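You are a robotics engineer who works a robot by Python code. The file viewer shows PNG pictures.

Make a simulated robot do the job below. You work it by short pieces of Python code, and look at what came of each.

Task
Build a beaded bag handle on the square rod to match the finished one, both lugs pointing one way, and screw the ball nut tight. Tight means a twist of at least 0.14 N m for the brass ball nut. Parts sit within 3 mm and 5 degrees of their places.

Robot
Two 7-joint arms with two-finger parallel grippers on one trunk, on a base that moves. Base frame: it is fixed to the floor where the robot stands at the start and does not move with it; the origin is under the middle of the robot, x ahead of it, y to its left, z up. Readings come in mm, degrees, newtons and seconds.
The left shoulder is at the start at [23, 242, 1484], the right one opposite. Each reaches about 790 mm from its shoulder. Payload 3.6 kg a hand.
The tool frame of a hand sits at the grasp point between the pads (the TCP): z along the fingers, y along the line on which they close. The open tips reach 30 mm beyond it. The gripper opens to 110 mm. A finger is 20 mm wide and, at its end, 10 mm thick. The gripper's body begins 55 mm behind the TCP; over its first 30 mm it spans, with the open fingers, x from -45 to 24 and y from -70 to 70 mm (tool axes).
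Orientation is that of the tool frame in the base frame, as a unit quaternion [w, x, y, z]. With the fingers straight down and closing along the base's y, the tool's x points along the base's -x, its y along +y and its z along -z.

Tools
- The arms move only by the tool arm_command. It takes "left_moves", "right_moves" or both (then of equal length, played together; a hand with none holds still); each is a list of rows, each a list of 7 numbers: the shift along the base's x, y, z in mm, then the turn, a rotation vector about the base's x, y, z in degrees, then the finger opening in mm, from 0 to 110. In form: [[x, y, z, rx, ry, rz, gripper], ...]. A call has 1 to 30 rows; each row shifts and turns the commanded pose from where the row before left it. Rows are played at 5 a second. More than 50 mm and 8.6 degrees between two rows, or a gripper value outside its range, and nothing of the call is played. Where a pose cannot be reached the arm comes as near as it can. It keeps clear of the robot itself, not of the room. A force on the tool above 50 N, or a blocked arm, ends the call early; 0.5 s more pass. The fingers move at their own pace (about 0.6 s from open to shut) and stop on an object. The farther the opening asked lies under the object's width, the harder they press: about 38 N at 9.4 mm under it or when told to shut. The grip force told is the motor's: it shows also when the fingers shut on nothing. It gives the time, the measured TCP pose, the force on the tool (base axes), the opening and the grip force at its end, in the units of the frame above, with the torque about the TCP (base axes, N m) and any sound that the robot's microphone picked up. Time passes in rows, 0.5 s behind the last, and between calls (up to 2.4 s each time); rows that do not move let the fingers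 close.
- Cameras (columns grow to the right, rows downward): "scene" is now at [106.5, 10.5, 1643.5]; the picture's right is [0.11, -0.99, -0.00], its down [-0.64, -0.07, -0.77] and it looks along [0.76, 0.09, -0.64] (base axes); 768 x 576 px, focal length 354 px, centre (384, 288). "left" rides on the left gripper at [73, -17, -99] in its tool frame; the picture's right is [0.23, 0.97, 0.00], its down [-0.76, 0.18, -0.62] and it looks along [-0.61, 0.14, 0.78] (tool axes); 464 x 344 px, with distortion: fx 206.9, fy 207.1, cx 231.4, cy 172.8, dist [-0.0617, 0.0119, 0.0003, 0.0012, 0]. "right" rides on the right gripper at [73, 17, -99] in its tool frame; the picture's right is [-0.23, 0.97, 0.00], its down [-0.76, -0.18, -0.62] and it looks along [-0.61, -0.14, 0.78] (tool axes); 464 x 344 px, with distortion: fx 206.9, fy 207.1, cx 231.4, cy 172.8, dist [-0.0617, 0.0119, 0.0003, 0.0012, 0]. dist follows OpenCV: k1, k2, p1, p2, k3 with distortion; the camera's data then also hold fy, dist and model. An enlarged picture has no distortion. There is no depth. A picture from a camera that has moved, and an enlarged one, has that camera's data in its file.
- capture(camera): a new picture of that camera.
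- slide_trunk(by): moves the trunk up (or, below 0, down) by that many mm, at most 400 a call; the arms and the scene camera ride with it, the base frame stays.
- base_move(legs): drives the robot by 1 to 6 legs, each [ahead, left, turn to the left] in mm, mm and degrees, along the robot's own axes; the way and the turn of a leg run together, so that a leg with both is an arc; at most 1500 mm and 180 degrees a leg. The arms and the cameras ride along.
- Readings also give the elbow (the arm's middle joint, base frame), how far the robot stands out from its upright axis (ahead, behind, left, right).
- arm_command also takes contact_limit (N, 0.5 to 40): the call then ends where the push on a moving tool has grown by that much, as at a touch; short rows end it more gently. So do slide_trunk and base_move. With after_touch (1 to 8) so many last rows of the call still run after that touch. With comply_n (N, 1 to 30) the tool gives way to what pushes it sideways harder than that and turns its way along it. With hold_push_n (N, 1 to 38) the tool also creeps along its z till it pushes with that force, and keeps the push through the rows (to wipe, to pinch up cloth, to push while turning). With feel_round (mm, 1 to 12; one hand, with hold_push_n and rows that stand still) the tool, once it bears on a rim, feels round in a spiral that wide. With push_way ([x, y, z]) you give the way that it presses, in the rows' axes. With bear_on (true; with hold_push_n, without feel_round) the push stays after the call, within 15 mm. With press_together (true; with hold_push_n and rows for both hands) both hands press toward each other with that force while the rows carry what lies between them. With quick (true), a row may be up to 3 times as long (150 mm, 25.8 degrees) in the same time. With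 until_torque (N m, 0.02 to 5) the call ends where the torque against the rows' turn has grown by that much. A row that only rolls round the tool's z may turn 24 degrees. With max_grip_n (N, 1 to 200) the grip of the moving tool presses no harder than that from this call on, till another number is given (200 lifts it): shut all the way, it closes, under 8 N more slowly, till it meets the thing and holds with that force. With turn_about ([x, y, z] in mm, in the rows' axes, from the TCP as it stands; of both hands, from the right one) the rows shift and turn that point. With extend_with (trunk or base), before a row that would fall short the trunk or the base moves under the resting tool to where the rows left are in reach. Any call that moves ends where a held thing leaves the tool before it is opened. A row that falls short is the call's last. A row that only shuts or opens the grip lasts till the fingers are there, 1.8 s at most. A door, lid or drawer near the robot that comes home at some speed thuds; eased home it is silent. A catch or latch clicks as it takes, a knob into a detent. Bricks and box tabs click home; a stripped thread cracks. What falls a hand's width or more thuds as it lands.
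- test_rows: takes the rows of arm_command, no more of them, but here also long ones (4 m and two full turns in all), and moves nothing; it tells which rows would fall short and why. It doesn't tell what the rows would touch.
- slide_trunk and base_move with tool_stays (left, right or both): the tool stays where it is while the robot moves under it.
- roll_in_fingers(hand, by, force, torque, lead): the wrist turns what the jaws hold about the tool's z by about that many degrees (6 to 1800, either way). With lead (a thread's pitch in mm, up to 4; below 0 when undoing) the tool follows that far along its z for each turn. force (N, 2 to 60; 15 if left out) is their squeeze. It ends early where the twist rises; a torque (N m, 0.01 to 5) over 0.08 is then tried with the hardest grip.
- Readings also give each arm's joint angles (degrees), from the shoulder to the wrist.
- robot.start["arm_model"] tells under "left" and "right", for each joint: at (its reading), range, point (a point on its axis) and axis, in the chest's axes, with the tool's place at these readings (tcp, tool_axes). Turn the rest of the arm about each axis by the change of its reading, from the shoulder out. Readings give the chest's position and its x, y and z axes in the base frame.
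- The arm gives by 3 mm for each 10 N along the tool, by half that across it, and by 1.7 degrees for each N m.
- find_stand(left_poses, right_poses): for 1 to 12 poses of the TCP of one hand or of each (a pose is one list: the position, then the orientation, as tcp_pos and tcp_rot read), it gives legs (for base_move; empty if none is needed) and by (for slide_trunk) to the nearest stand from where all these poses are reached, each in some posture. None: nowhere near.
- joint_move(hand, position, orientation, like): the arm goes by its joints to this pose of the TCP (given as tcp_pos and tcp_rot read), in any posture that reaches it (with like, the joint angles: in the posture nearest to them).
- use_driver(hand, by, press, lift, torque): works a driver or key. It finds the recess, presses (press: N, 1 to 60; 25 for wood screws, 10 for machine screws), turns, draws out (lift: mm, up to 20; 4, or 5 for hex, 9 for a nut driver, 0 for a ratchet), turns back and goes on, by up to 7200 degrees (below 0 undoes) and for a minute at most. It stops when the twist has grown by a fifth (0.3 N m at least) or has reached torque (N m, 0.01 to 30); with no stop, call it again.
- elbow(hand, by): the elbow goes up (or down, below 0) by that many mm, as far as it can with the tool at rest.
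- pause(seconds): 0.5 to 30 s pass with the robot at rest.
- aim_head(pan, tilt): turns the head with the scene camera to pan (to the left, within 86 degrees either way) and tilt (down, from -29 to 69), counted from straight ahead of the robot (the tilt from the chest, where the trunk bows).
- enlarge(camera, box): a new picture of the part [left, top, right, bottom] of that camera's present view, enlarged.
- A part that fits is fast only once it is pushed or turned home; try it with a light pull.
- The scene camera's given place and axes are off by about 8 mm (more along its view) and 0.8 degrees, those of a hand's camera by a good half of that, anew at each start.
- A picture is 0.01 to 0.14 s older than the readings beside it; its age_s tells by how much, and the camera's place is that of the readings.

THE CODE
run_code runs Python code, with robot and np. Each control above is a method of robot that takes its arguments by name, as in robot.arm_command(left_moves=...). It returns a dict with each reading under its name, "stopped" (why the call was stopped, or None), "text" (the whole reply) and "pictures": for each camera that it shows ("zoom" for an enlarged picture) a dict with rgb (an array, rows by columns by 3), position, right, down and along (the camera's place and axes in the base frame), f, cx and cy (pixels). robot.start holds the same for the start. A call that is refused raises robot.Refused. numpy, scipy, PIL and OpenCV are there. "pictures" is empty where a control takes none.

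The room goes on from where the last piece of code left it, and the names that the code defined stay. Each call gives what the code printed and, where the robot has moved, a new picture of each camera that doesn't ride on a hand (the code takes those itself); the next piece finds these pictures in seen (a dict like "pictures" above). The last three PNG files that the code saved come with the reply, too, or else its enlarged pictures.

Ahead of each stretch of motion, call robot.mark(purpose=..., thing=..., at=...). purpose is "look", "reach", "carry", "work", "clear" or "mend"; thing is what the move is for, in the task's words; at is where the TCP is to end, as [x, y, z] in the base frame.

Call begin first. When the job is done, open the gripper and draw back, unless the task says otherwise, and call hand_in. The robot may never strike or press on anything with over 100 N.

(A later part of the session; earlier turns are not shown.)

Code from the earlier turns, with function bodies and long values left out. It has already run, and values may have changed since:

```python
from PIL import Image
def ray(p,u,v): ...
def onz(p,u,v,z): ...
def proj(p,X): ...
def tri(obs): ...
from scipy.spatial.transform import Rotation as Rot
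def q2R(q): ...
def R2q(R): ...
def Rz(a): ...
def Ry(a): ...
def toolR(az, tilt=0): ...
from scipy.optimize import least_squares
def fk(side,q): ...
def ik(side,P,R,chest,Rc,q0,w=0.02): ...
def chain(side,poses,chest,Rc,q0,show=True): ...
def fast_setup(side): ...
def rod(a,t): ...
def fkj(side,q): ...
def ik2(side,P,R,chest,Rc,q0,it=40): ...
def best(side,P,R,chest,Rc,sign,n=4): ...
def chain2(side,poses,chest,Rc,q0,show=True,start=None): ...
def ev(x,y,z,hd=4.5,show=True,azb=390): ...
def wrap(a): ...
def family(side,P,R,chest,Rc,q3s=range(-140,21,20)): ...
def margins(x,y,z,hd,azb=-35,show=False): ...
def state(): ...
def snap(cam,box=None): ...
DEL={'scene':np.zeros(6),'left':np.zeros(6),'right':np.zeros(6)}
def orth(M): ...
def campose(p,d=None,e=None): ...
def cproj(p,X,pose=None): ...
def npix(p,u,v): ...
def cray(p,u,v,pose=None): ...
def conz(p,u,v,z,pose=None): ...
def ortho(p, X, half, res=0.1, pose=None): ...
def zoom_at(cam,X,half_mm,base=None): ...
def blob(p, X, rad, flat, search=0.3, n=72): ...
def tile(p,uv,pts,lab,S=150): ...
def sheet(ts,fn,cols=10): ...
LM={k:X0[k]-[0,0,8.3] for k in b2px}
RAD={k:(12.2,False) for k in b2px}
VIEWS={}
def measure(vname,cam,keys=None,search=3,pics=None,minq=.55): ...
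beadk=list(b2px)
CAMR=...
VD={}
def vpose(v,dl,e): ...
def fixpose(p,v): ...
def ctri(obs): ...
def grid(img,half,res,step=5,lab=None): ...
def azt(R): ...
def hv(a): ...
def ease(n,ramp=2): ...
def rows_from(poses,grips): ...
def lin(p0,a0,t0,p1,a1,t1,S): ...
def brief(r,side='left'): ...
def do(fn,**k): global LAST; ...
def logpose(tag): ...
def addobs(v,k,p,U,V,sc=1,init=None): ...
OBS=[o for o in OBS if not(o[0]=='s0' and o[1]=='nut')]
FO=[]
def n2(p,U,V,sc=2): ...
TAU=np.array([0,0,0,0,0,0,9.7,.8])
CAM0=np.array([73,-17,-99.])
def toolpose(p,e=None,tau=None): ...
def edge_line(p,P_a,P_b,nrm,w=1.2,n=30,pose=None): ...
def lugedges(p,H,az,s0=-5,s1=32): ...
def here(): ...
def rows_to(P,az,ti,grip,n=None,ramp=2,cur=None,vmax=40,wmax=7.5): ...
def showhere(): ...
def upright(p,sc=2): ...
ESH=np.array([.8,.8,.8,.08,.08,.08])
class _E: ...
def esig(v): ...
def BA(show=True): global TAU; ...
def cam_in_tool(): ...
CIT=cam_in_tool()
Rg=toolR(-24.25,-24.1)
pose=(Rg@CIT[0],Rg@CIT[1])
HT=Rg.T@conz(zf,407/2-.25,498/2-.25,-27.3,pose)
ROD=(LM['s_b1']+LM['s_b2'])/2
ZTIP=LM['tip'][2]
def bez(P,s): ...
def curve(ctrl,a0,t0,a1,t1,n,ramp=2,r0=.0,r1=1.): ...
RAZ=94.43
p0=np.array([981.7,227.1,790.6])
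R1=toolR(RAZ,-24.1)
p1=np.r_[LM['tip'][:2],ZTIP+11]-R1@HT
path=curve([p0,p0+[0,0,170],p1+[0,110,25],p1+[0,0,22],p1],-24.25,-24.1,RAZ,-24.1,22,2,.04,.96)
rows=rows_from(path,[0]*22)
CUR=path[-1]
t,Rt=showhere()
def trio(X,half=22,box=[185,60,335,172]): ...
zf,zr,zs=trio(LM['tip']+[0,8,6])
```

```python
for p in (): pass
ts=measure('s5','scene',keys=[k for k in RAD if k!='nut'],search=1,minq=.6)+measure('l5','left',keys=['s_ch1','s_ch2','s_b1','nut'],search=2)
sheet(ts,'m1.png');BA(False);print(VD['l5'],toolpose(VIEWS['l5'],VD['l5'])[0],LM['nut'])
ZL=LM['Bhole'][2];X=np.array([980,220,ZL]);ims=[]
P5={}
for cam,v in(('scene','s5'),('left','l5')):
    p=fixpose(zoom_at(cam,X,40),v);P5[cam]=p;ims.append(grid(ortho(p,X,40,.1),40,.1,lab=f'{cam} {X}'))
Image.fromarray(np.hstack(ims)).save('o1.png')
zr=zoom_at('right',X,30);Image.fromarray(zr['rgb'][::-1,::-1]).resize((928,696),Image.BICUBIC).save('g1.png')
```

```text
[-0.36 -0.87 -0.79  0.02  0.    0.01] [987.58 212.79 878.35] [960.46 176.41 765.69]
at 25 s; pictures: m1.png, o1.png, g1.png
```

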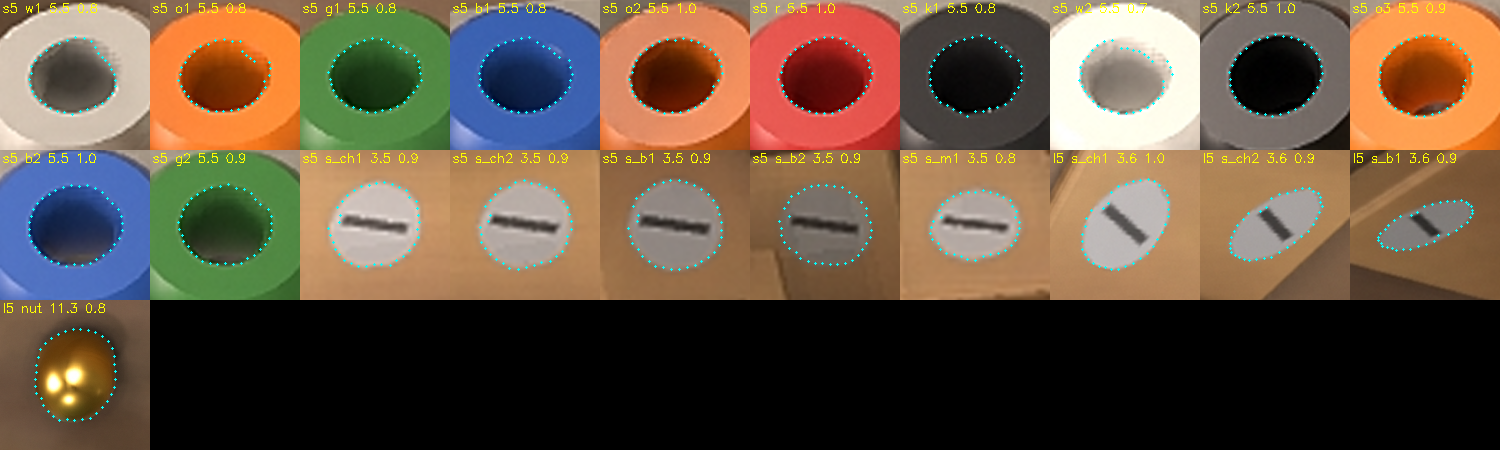

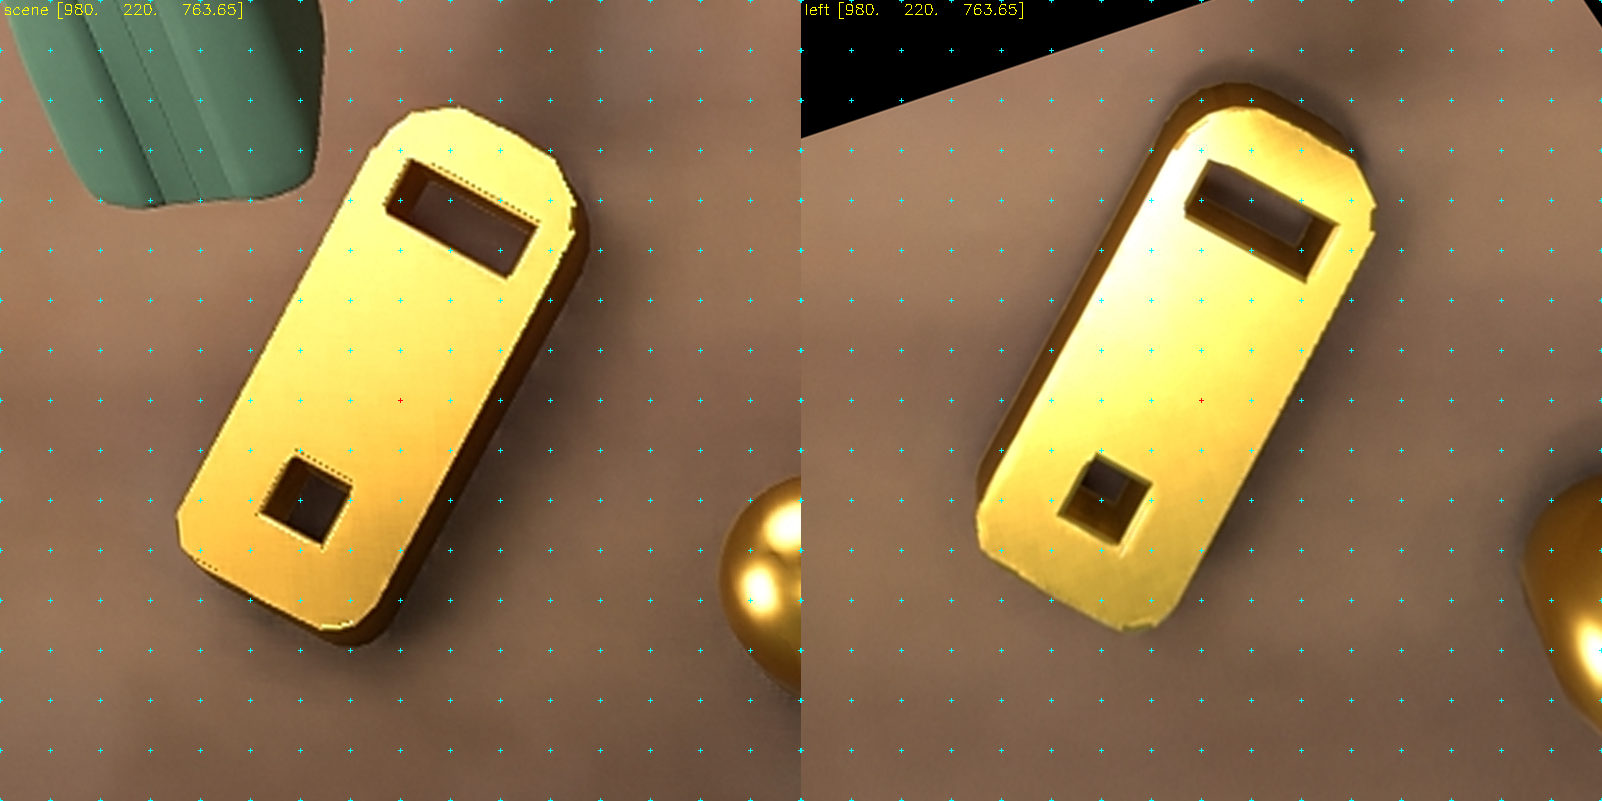

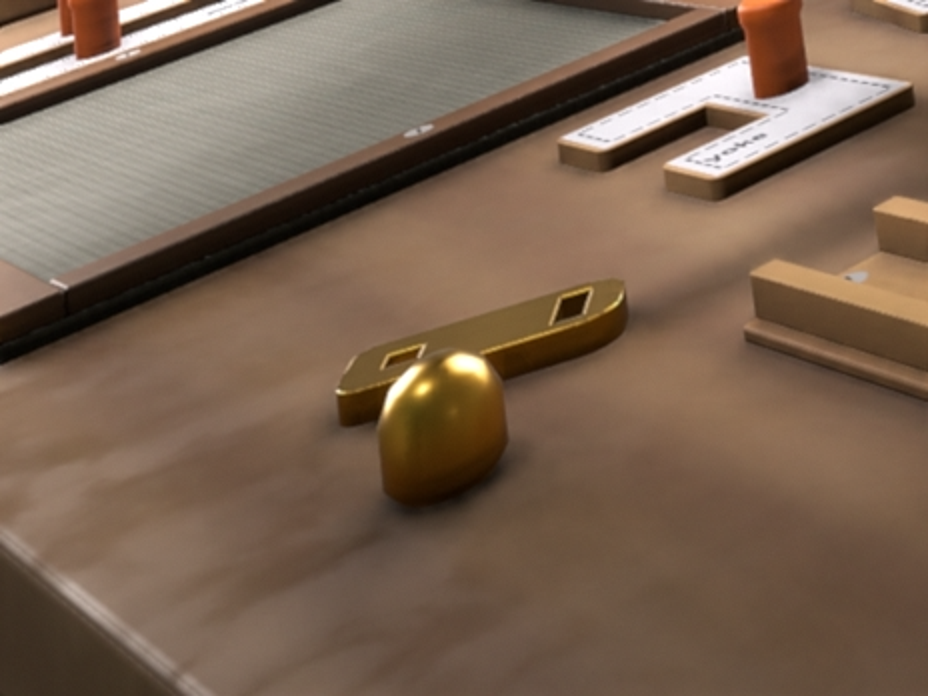

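```python
ZT=LM['Bhole'][2]-6
HA=np.array([970.0,229.6,ZT+6]);Aaz=-29.1
print(lugedges(P5['scene'],HA,Aaz),lugedges(P5['left'],HA,Aaz))
CUR=toolpose(VIEWS['l5'],VD['l5'])
gA=np.r_[(HA+15*hv(Aaz))[:2],ZT+30.3]
robot.mark(purpose='mend',thing='first lug, which slipped out',at=gA.tolist())
def go(P,az,ti,grip,n=None,ramp=2,**k):
    global CUR
    rows=rows_to(P,az,ti,grip,n=n,ramp=ramp,cur=CUR,vmax=k.pop('vmax',35));r=do(robot.arm_command,left_moves=rows,**k);CUR=(np.array(P,float),toolR(az,ti));return r
r=go(gA+[0,0,14],Aaz,0,34,n=8,max_grip_n=200)
t,Rt=showhere();print(CUR[0])
zf,zr,zs=trio(CUR[0]+[0,0,-35],30)
```

```text
[[-0.16, 0.9, 1.0], [-0.05, 0.85, 1.0]] [[0.1, 0.46, 1.0], [-0.02, 1.0, 1.0]]
t 26.8 stop None | tcp [984.5, 220.0, 804.5] az/tilt/roll [-28.96   0.28   0.16] F [0.4, -0.3, -0.4] M [0.01, 0.03, -0.04] w 33.8 gf 0.1 q [46.1, 46.2, -81.8, 119.1, 76.0, -98.1, -101.5]
   ["left joints allow a turn about the tool's z of: [70.0, -280.0]"]
   true tcp [984.25 222.49 803.71] az/tilt/roll [-29.     0.12   0.11]
[983.11 222.3  801.95]
at 27 s; pictures: scene, g3.png, g2.png
```

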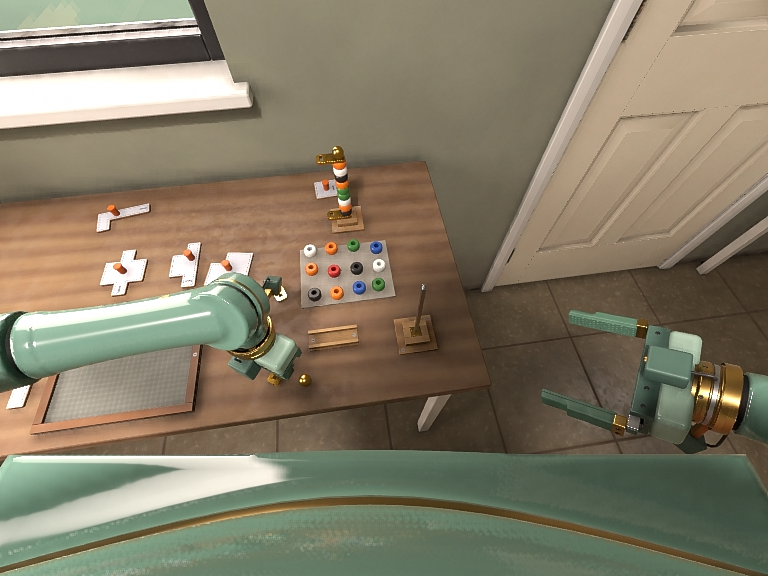

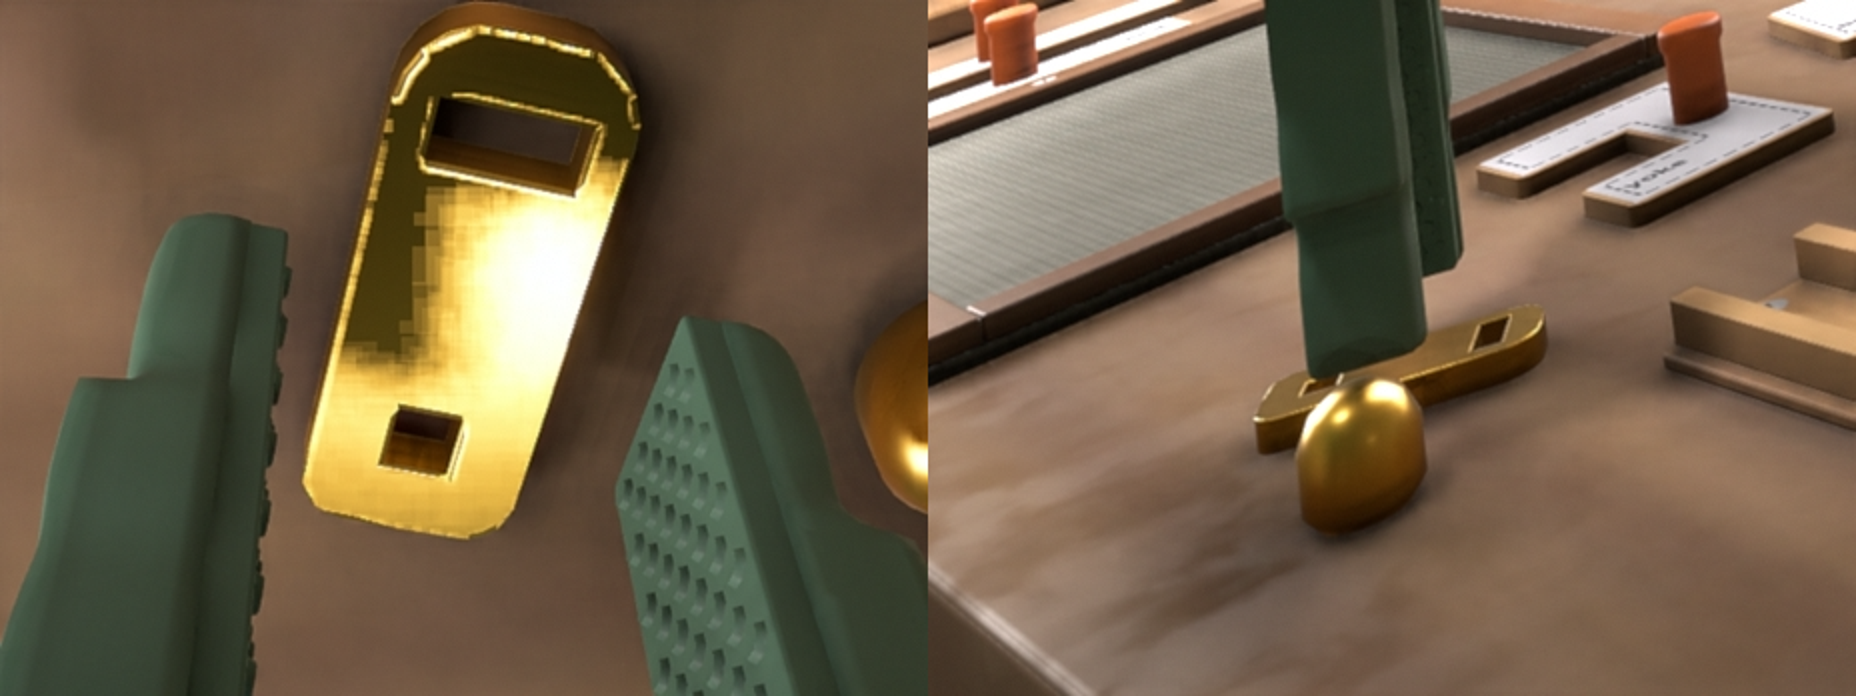

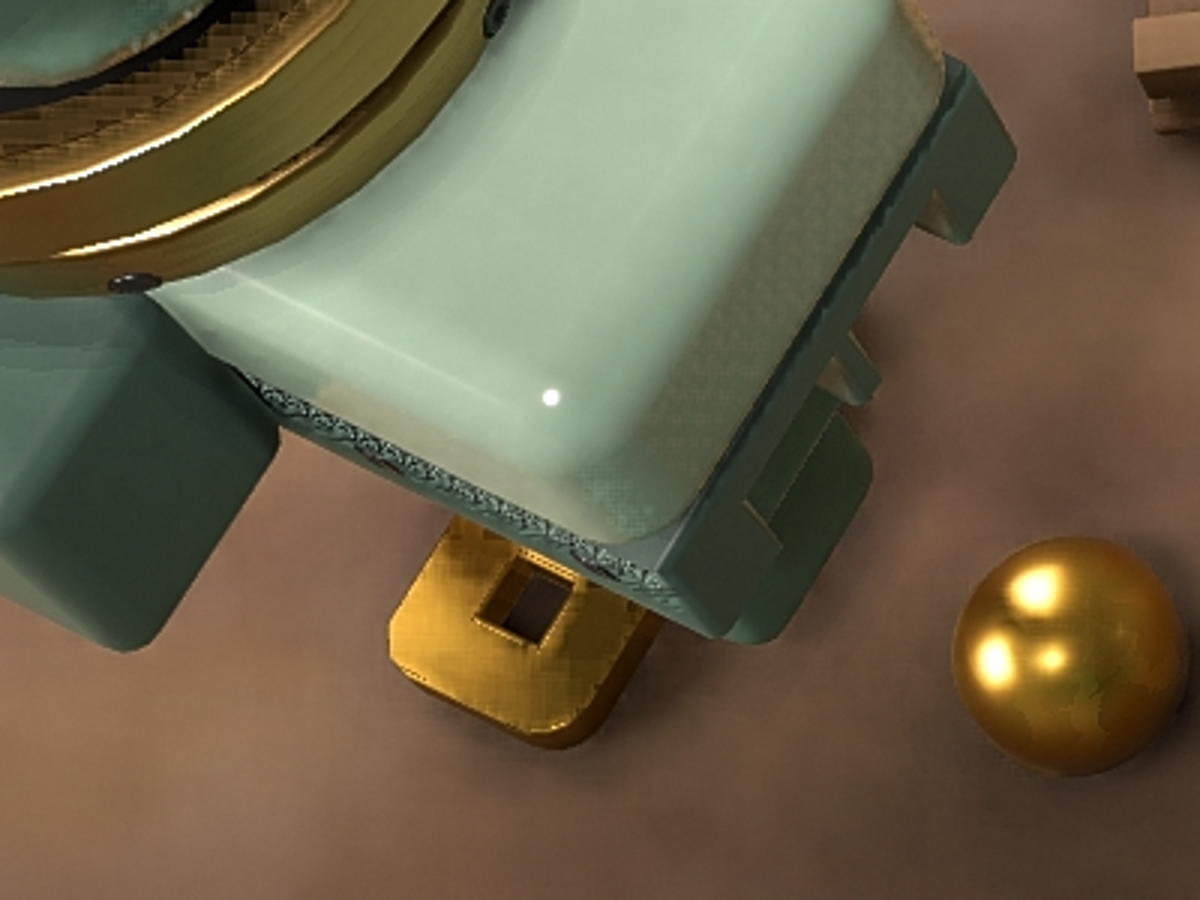

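```python
CIT=cam_in_tool()
def inplane(p,U,V,Rg,z,sc=2):
    return conz(p,(U+.5)/sc-.5,(V+.5)/sc-.5,z,(Rg@CIT[0],Rg@CIT[1]))
Rg=toolR(-29.05,.15)
for z in(-38.3,-39.3,-40.3):
    h=inplane(zf,421,445,Rg,z);s_=inplane(zf,513,146,Rg,z);print(z,Rg.T@h,np.linalg.norm(h-s_),np.degrees(np.arctan2(*(s_-h)[[1,0]])))
h=inplane(zf,421,445,Rg,-39.3);d=h+15*hv(-28.3);d[2]=0;print(d)
rows=[[d[0],d[1],-7,0,0,.75,34],[0,0,-4,0,0,0,34],[0,0,-2,0,0,0,34]]+[[0,0,-1,0,0,0,34]]*6+[[0,0,.6,0,0,0,34]]
r=do(robot.arm_command,left_moves=rows,contact_limit=2.5,after_touch=1)
t,Rt=showhere()
zf,zr,zs=trio(CUR[0]+[0,0,-40],30)
```

```text
-38.3 [-14.2   -0.11  38.26] 32.31193771076853 -29.467728348221925
-39.3 [-14.84   0.07  39.26] 32.54602261744827 -29.467728348221918
-40.3 [-15.48   0.25  40.26] 32.780107524128 -29.467728348221918
[ 0.29 -0.02  0.  ]
t 29.0 stop None | tcp [985.0, 221.5, 790.1] az/tilt/roll [-28.24   0.22  -0.06] F [0.4, -1.1, -0.5] M [0.03, 0.01, 0.03] w 33.8 gf 0.1 q [44.8, 45.4, -82.1, 116.8, 73.8, -96.1, -102.3]
   ["left joints allow a turn about the tool's z of: [70.0, -310.0]", 'a touch in row 6; it went on from row 10']
   true tcp [984.45 222.64 788.62] az/tilt/roll [-28.25   0.17   0.02]
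at 29 s; pictures: scene, g3.png, g2.png
```

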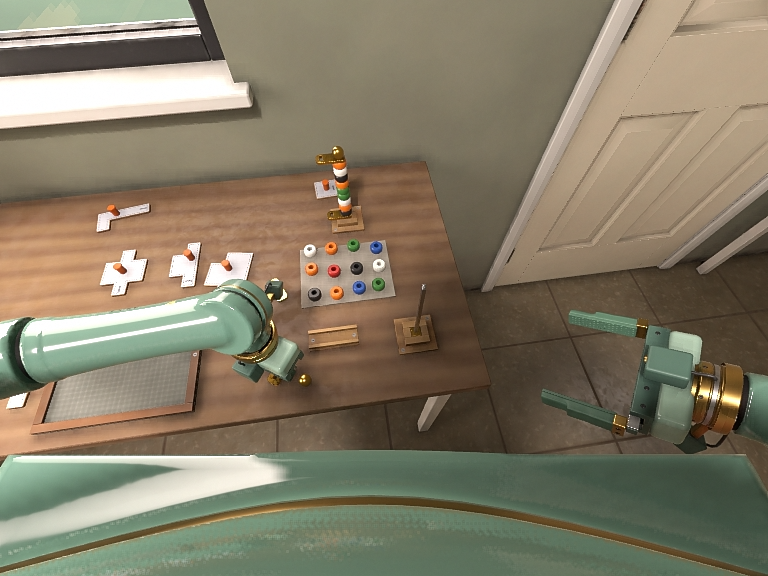

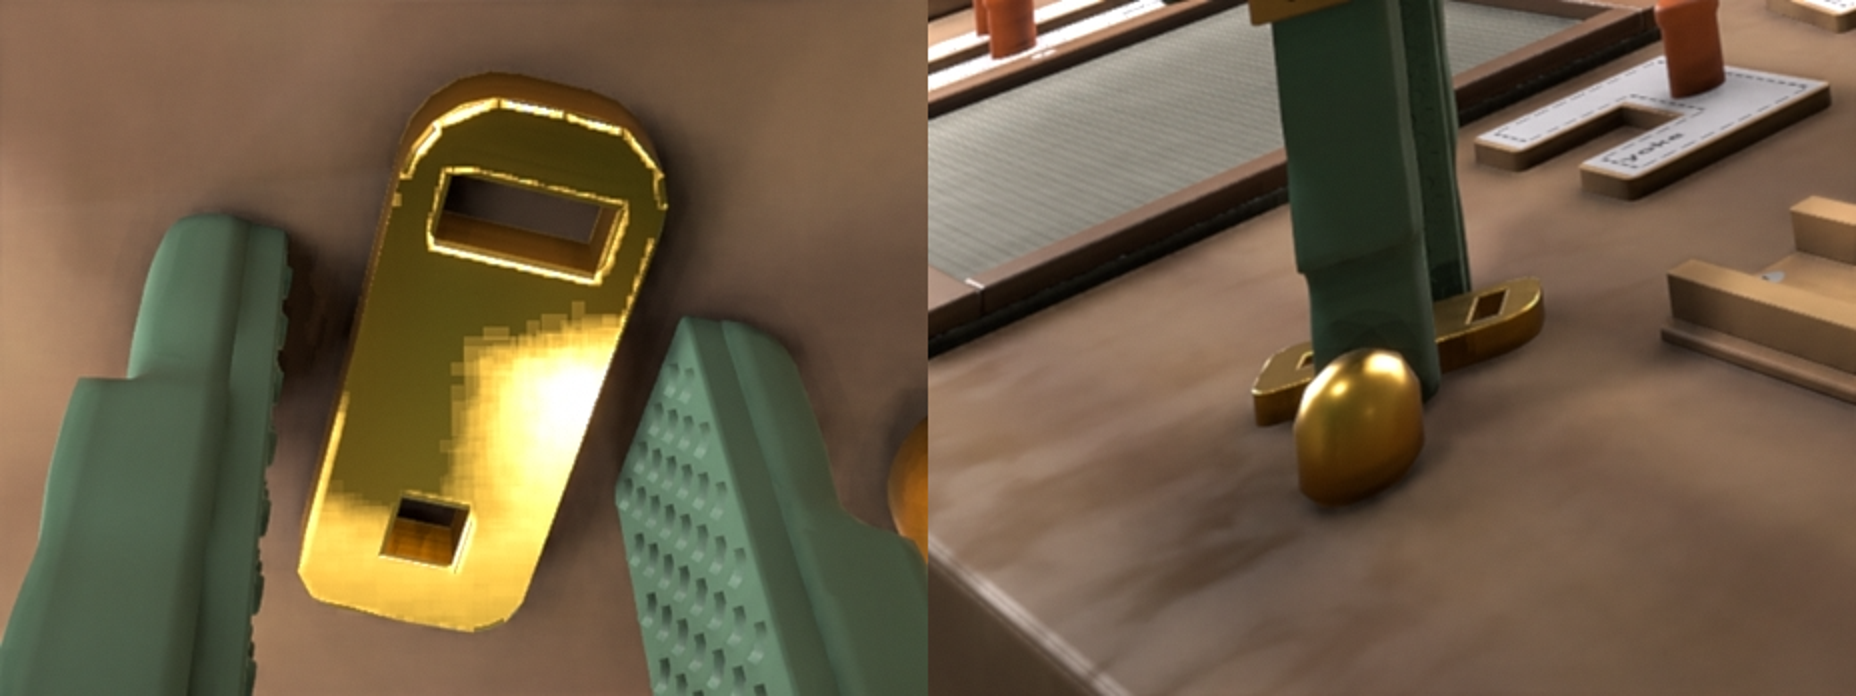

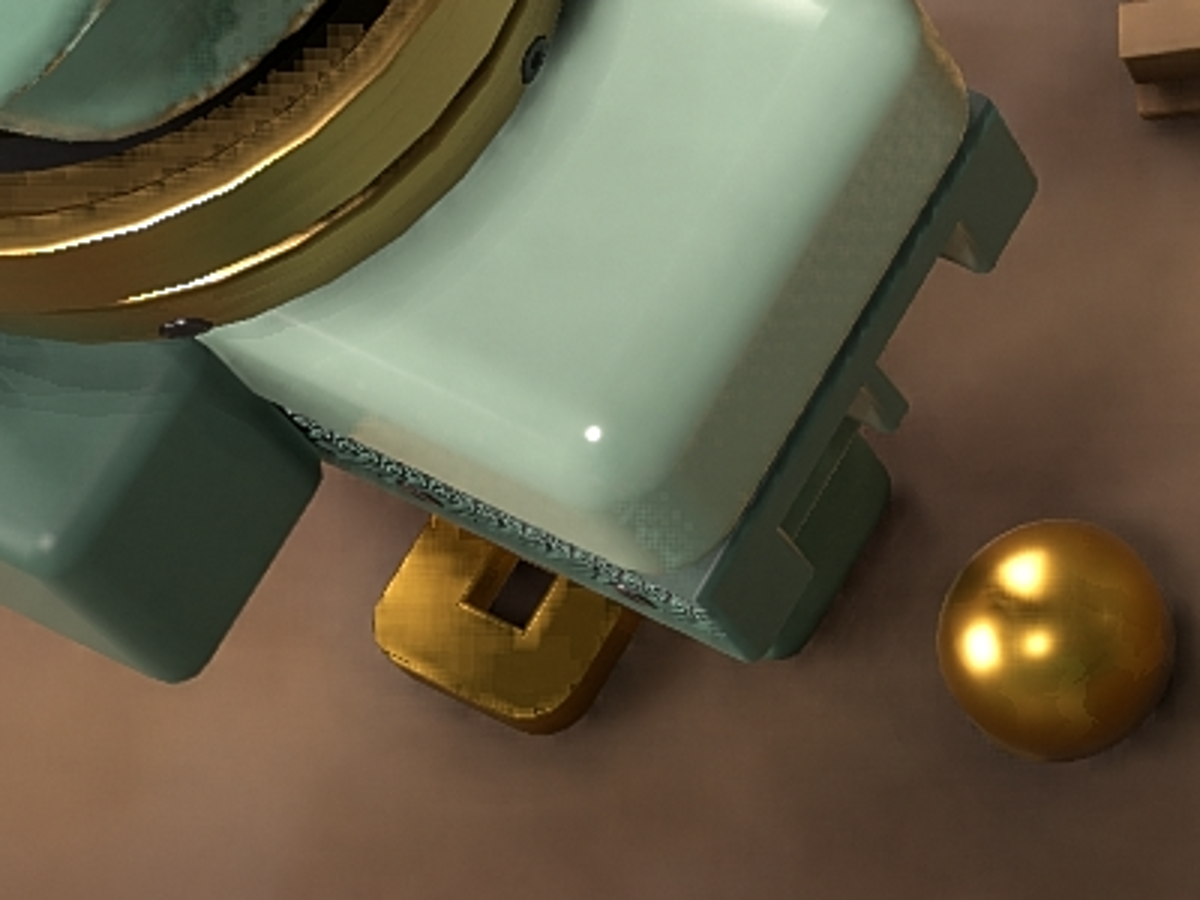

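```python
r=do(robot.arm_command,left_moves=[[0,0,0,0,0,0,0],[0,0,0,0,0,0,0]])
z0=snap('left',[185,100,300,186])
r=do(robot.arm_command,left_moves=[[0,0,2,0,0,0,0],[0,0,4,0,0,0,0],[0,0,4,0,0,0,0]])
CUR=(np.array([983.6,222.3,798.3]),toolR(-28.3,0))
zf,zr,zs=trio(CUR[0]+[0,0,-30],30)
Image.fromarray(np.hstack([z0['rgb'],zf['rgb']])).resize((1856,696),Image.BICUBIC).save('g2.png')
```

```text
t 29.8 stop None | tcp [984.3, 222.8, 790.7] az/tilt/roll [-28.24   0.25   0.06] F [0.2, 0.3, 1.8] M [0.0, 0.03, 0.02] w 20.7 gf 38.1 q [44.7, 45.4, -82.1, 116.9, 73.8, -96.1, -102.2]
   ["left joints allow a turn about the tool's z of: [70.0, -310.0]"]
t 30.8 stop None | tcp [984.1, 220.5, 801.1] az/tilt/roll [-28.24   0.22  -0.06] F [-0.3, -0.8, -0.1] M [0.03, 0.0, 0.0] w 20.7 gf 37.4 q [45.7, 45.9, -81.9, 118.5, 75.4, -97.6, -101.1]
   ["left joints allow a turn about the tool's z of: [70.0, -280.0]"]
at 31 s; pictures: scene, g3.png, g2.png
```

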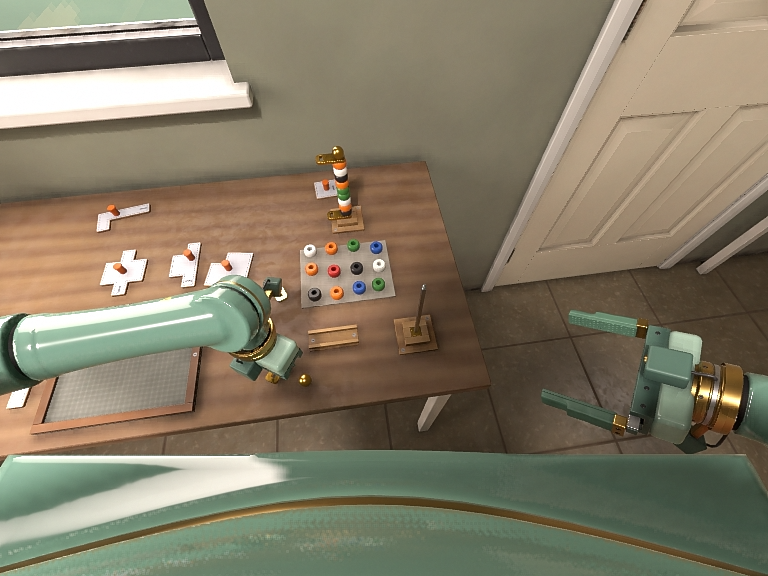

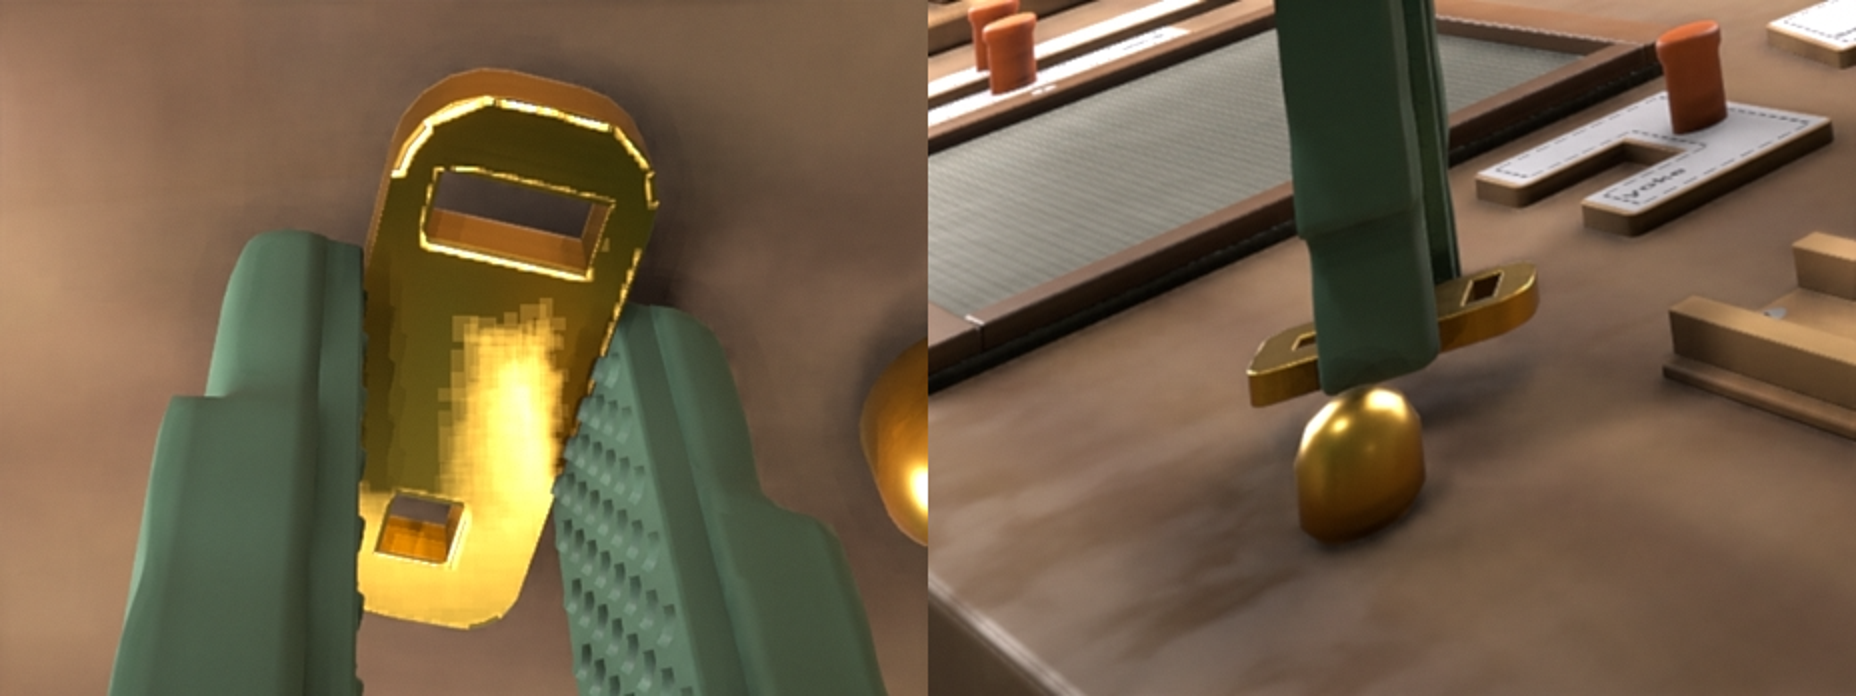

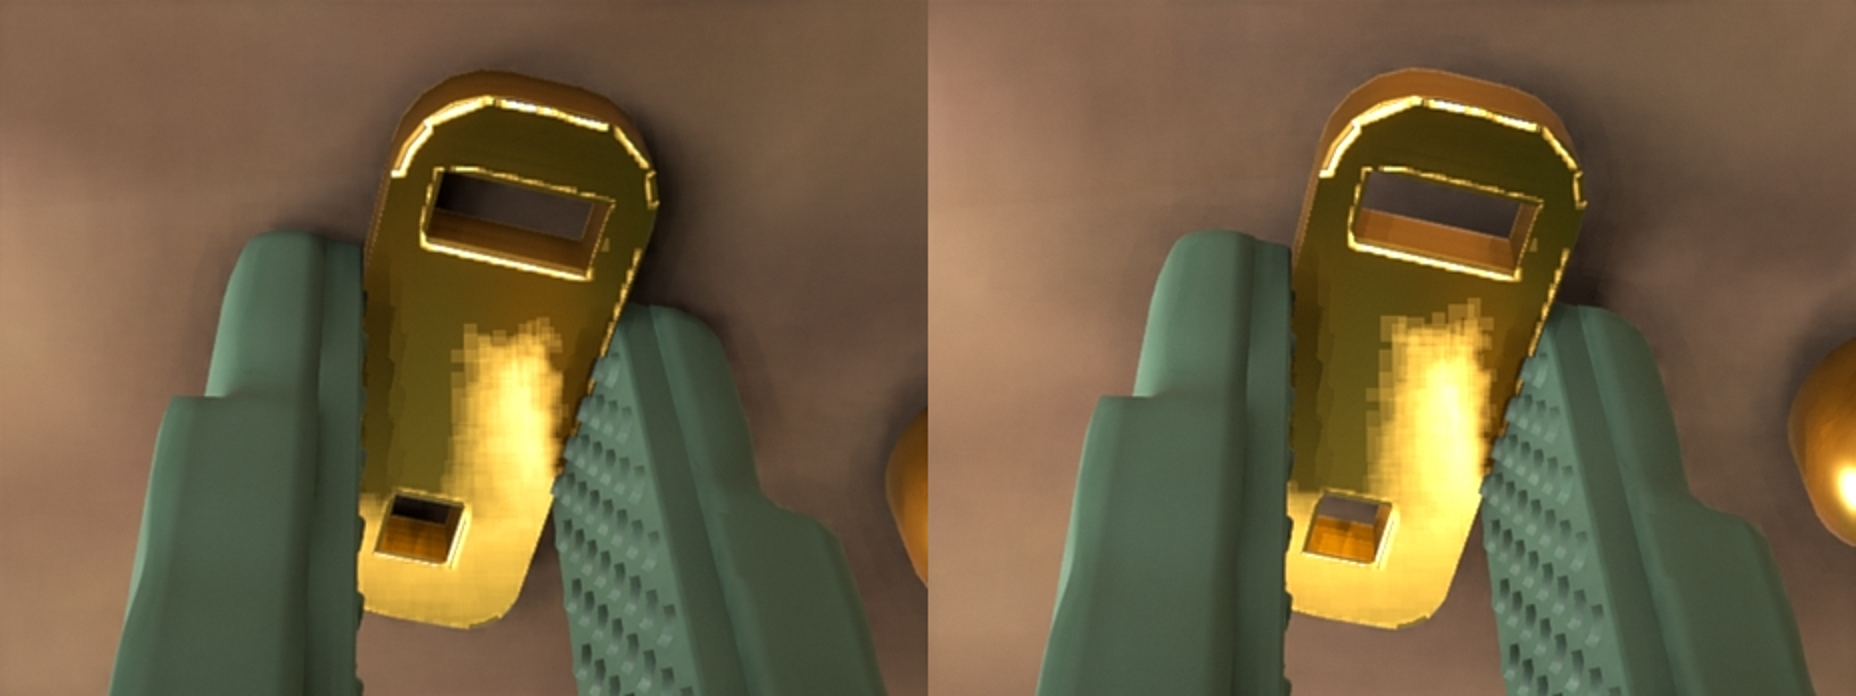

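```python
Rg=toolR(0,0);HT=Rg.T@inplane(zf,421,531,Rg,-24.7);ST=Rg.T@inplane(zf,517,224,Rg,-24.7);print(HT,ST,np.linalg.norm(ST-HT));ZFA=zf
ZTIP=LM['tip'][2];RODT=(LM['tip'][:2]+LM['sq'][:2])/2
p0=CUR[0];R1=toolR(RAZ,0);p1=np.r_[RODT,ZTIP+11]-R1@HT
path=curve([p0,p0+[0,0,160],p1+[0,110,25],p1+[0,0,22],p1],-28.3,0,RAZ,0,22,2,.02,.96)
print([np.round(t+R@HT).tolist() for t,R in path[-7:]])
rows=rows_from(path,[0]*22);print(robot.test_rows(left_moves=rows)['text'])
robot.mark(purpose='carry',thing='first lug',at=(p1-[0,0,85]).tolist())
r=do(robot.arm_command,left_moves=rows);CUR=path[-1];print(CUR[0]);t,Rt=showhere()
zf,zr,zs=trio(LM['tip']+[0,8,6]);Image.fromarray(snap('left')['rgb']).resize((928,688),Image.BICUBIC).save('g1.png')
```

```text
[-14.88  -0.22  24.7 ] [17.23 -0.18 24.7 ] 32.10943656081944
[[1018.0, 61.0, 959.0], [1022.0, 43.0, 962.0], [1026.0, 26.0, 964.0], [1030.0, 8.0, 964.0], [1033.0, -9.0, 961.0], [1034.0, -20.0, 956.0], [1034.0, -22.0, 951.0]]
every row is in reach
t 35.5 stop None | tcp [1034.9, -9.4, 977.8] az/tilt/roll [94.46 -0.16 -0.01] F [0.0, -0.1, -0.5] M [-0.04, -0.02, -0.02] w 20.7 gf 38.1 q [85.7, 6.1, -91.2, 99.1, 114.0, -108.2, 46.3]
   ["left joints allow a turn about the tool's z of: [240.0, -180.0]"]
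[1033.09   -7.36  975.64]
   true tcp [1032.54   -6.86  976.12] az/tilt/roll [94.5  -0.3   0.02]
at 36 s; pictures: scene, g3.png, g2.png, g1.png
```

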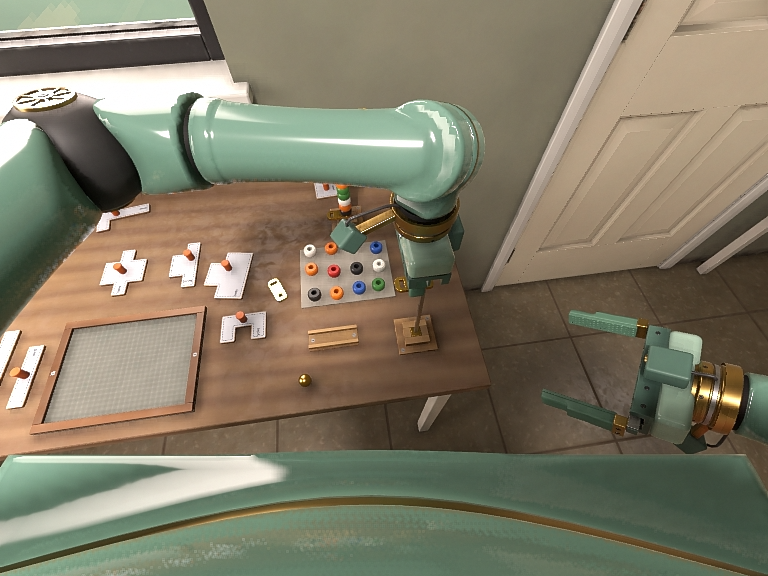

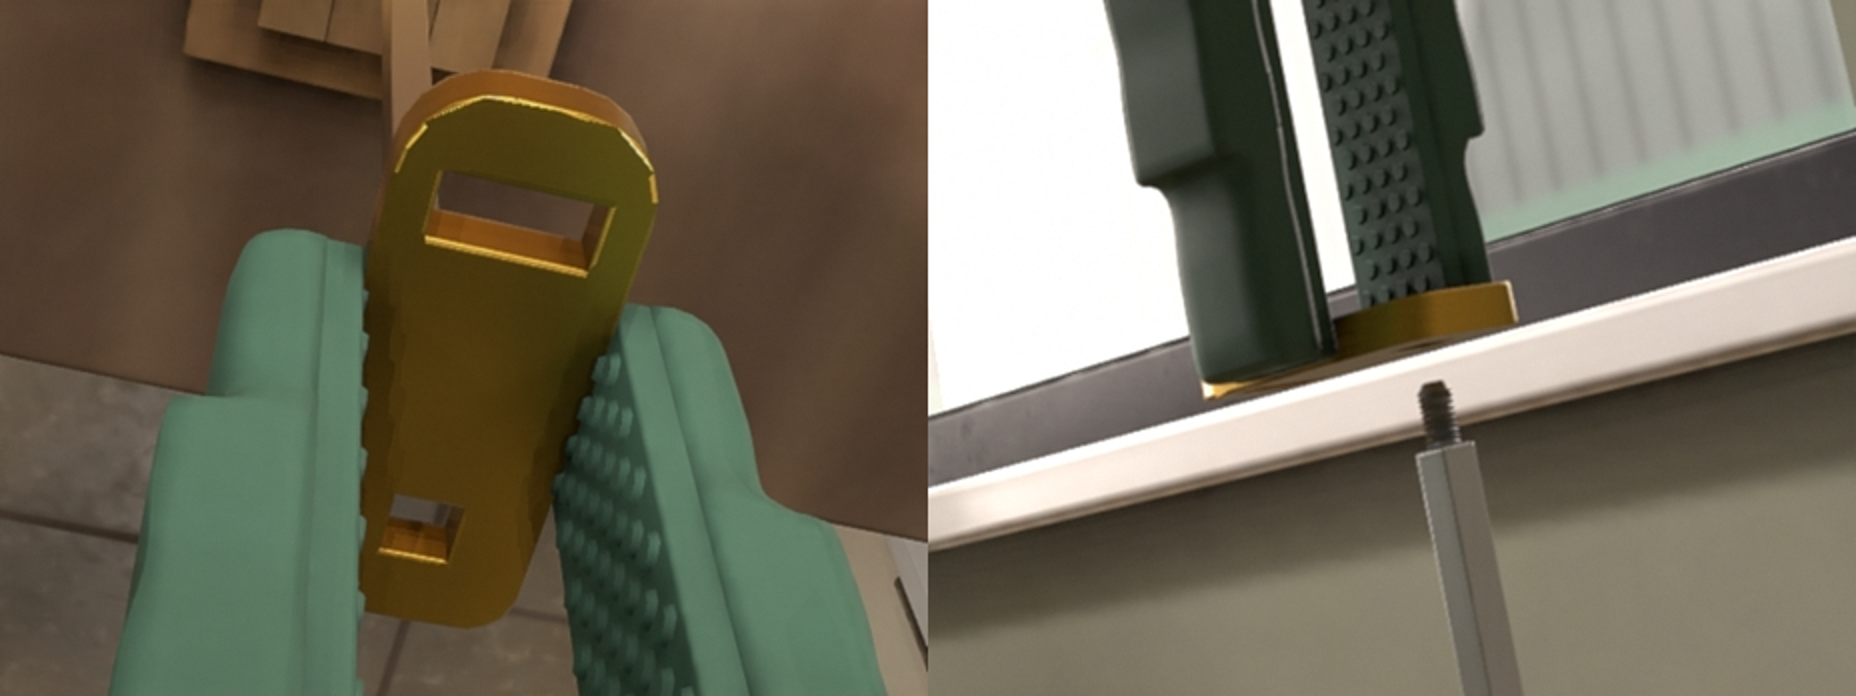

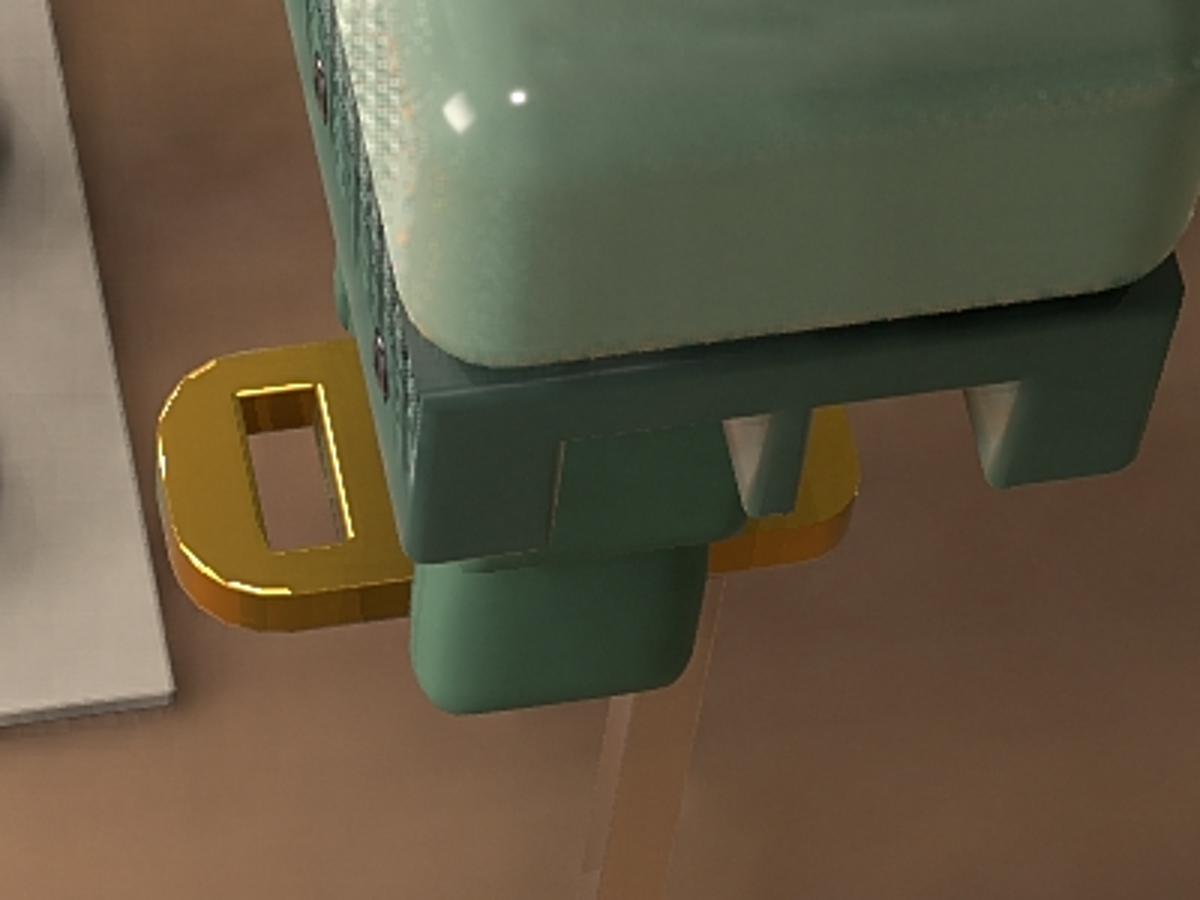

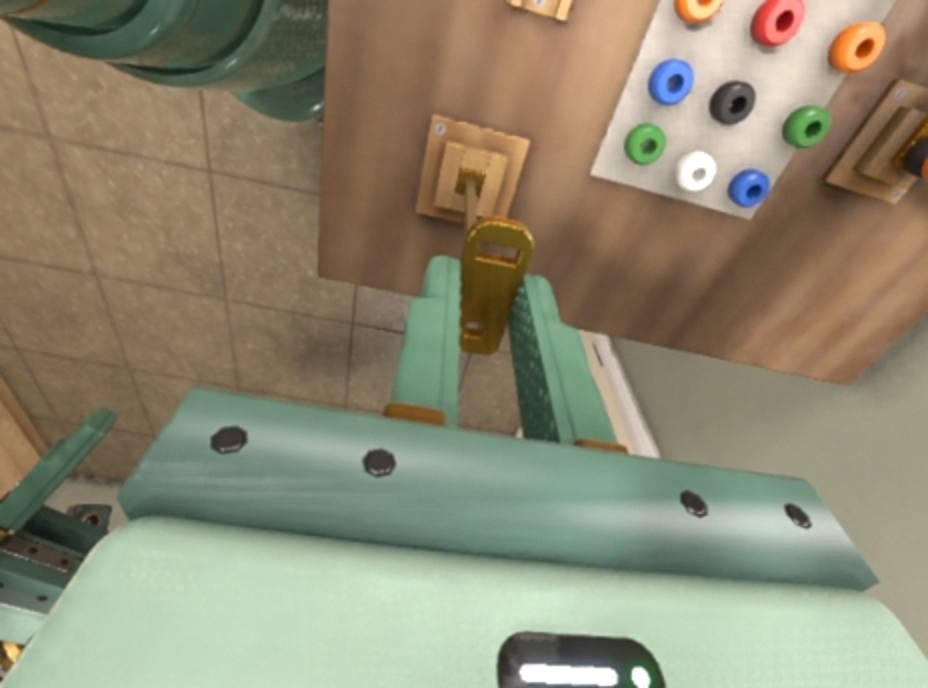

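```python
ts=measure('l6','left',keys=['s_b1','s_b2','s_ch2','s_m1','g2','b2','w2','k1','b1','g1','o1','r'],search=1.5,minq=.6)
ts+=measure('s6','scene',keys=['s_b1','s_b2','s_ch1','s_ch2','k2','o3','b2','g2','o2','r','k1','w2'],search=1,minq=.6)+measure('r6','right',keys=['s_b1','s_b2'],search=1)
sheet(ts,'m1.png')
addobs('r6','tip',zr,927-(1434-928),695-381,2);addobs('r6','sq',zr,927-(1445-928),695-448,2)
addobs('l6','hs6',zf,518,223,2,init=CUR[0]+CUR[1]@ST);addobs('s6','hs6',zs,(295+.5)/3-.5+184,(467+.5)/3-.5+138)
BA()
t,Rt=toolpose(VIEWS['l6'],VD['l6']);CIT=cam_in_tool();print(t,azt(Rt),'slot in tool',Rt.T@(LM['hs6']-t))
fixpose(zf,'l6');fixpose(zr,'r6');fixpose(zs,'s6')
H=conz(zf,420/2-.25,530/2-.25,LM['hs6'][2]);print('hole',H,'tip',LM['tip'],'sq',LM['sq'],'base',(LM['s_b1']+LM['s_b2'])/2)
print('hole bottom in right view',np.array([927+928,695])-(cproj(zr,H-[0,0,6])*2+.5))
print(lugedges(zf,H,RAZ,26,35),lugedges(zs,H,RAZ,26,35))
```

```text
scene [ 1.73  5.24 -9.3   0.23 -0.13 -0.02] sd [0.85 0.76 0.85 0.06 0.07 0.06]
left [-7.35 -1.78 -1.97 -0.06 -0.21 -0.04] sd [0.36 0.46 0.44 0.07 0.07 0.06]
right [-2.46 -0.66 -7.86 -0.09 -0.07 -0.3 ] sd [0.74 0.84 0.78 0.09 0.08 0.07]
tau [ 0.01 -0.14 -0.1   0.01  0.02 -0.    9.7   0.91]
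l2 12 rms 0.06 max 0.18 [ 0.12  0.33 -0.89  0.07 -0.02 -0.01]
l3 2 rms 0.03 max 0.06 [ 1.26 -0.06 -0.17  0.01 -0.02 -0.05]
l4 2 rms 0.04 max 0.06 [0.01 0.74 1.58 0.01 0.   0.  ]
l5 4 rms 0.02 max 0.04 [-0.34 -0.83 -0.6   0.    0.    0.02]
l6 11 rms 0.03 max 0.11 [ 0.36 -0.01 -0.43  0.01  0.06  0.01]
r2 12 rms 0.03 max 0.08 [-1.28  0.43 -0.72 -0.05  0.07  0.05]
r3 4 rms 0.04 max 0.09 [-0.04 -0.    0.64  0.04 -0.01  0.01]
r4 3 rms 0.04 max 0.08 [ 0.2  -0.3   0.45  0.03  0.02  0.02]
r6 4 rms 0.04 max 0.08 [-0.01 -0.15  0.32  0.02  0.   -0.01]
s0 21 rms 0.09 max 0.21 [-0.33  0.06  0.06  0.02 -0.02  0.02]
s2 22 rms 0.07 max 0.25 [-0.11  0.02  0.01  0.01  0.03 -0.02]
s3 21 rms 0.04 max 0.20 [-0.08 -0.03  0.06  0.01  0.    0.  ]
s4 18 rms 0.04 max 0.12 [ 0.03  0.02 -0.   -0.   -0.01  0.01]
s5 17 rms 0.03 max 0.09 [ 0.14 -0.01 -0.08 -0.01 -0.    0.  ]
s6 13 rms 0.03 max 0.09 [ 0.07 -0.03 -0.03 -0.01 -0.01  0.  ]
finger res [-0.14  0.03 -0.17 -0.16  0.09 -0.08 -0.02  0.01 -0.09  0.28 -0.16  0.04
  0.19 -0.28  0.08  0.07 -0.1  -0.    0.01  0.42  0.13 -0.05  0.09  0.05
 -0.21  0.05  0.16 -0.01 -0.   -0.12  0.1  -0.17]
s_b1 [1003.73    3.56  764.29] sd [0.4  0.42 0.52] k2 [1126.37  164.31  777.81]
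[1032.96   -6.87  975.66] (np.float64(94.52356352711578), np.float64(-0.2909599286432966), np.float64(-0.03350841663679884)) slot in tool [17.21 -0.04 24.94]
hole [1033.9   -22.04  950.63] tip [1034.03  -22.16  940.03] sq [1033.78  -22.26  930.82] base [1033.7   -22.31  764.31]
hole bottom in right view [1425.81  348.25]
[[0.01, 4.85, 0.43], [-0.02, 0.15, 0.97]] [[-0.04, -0.38, 0.97], [-0.22, -0.5, 0.93]]
at 36 s; pictures: m1.png
```

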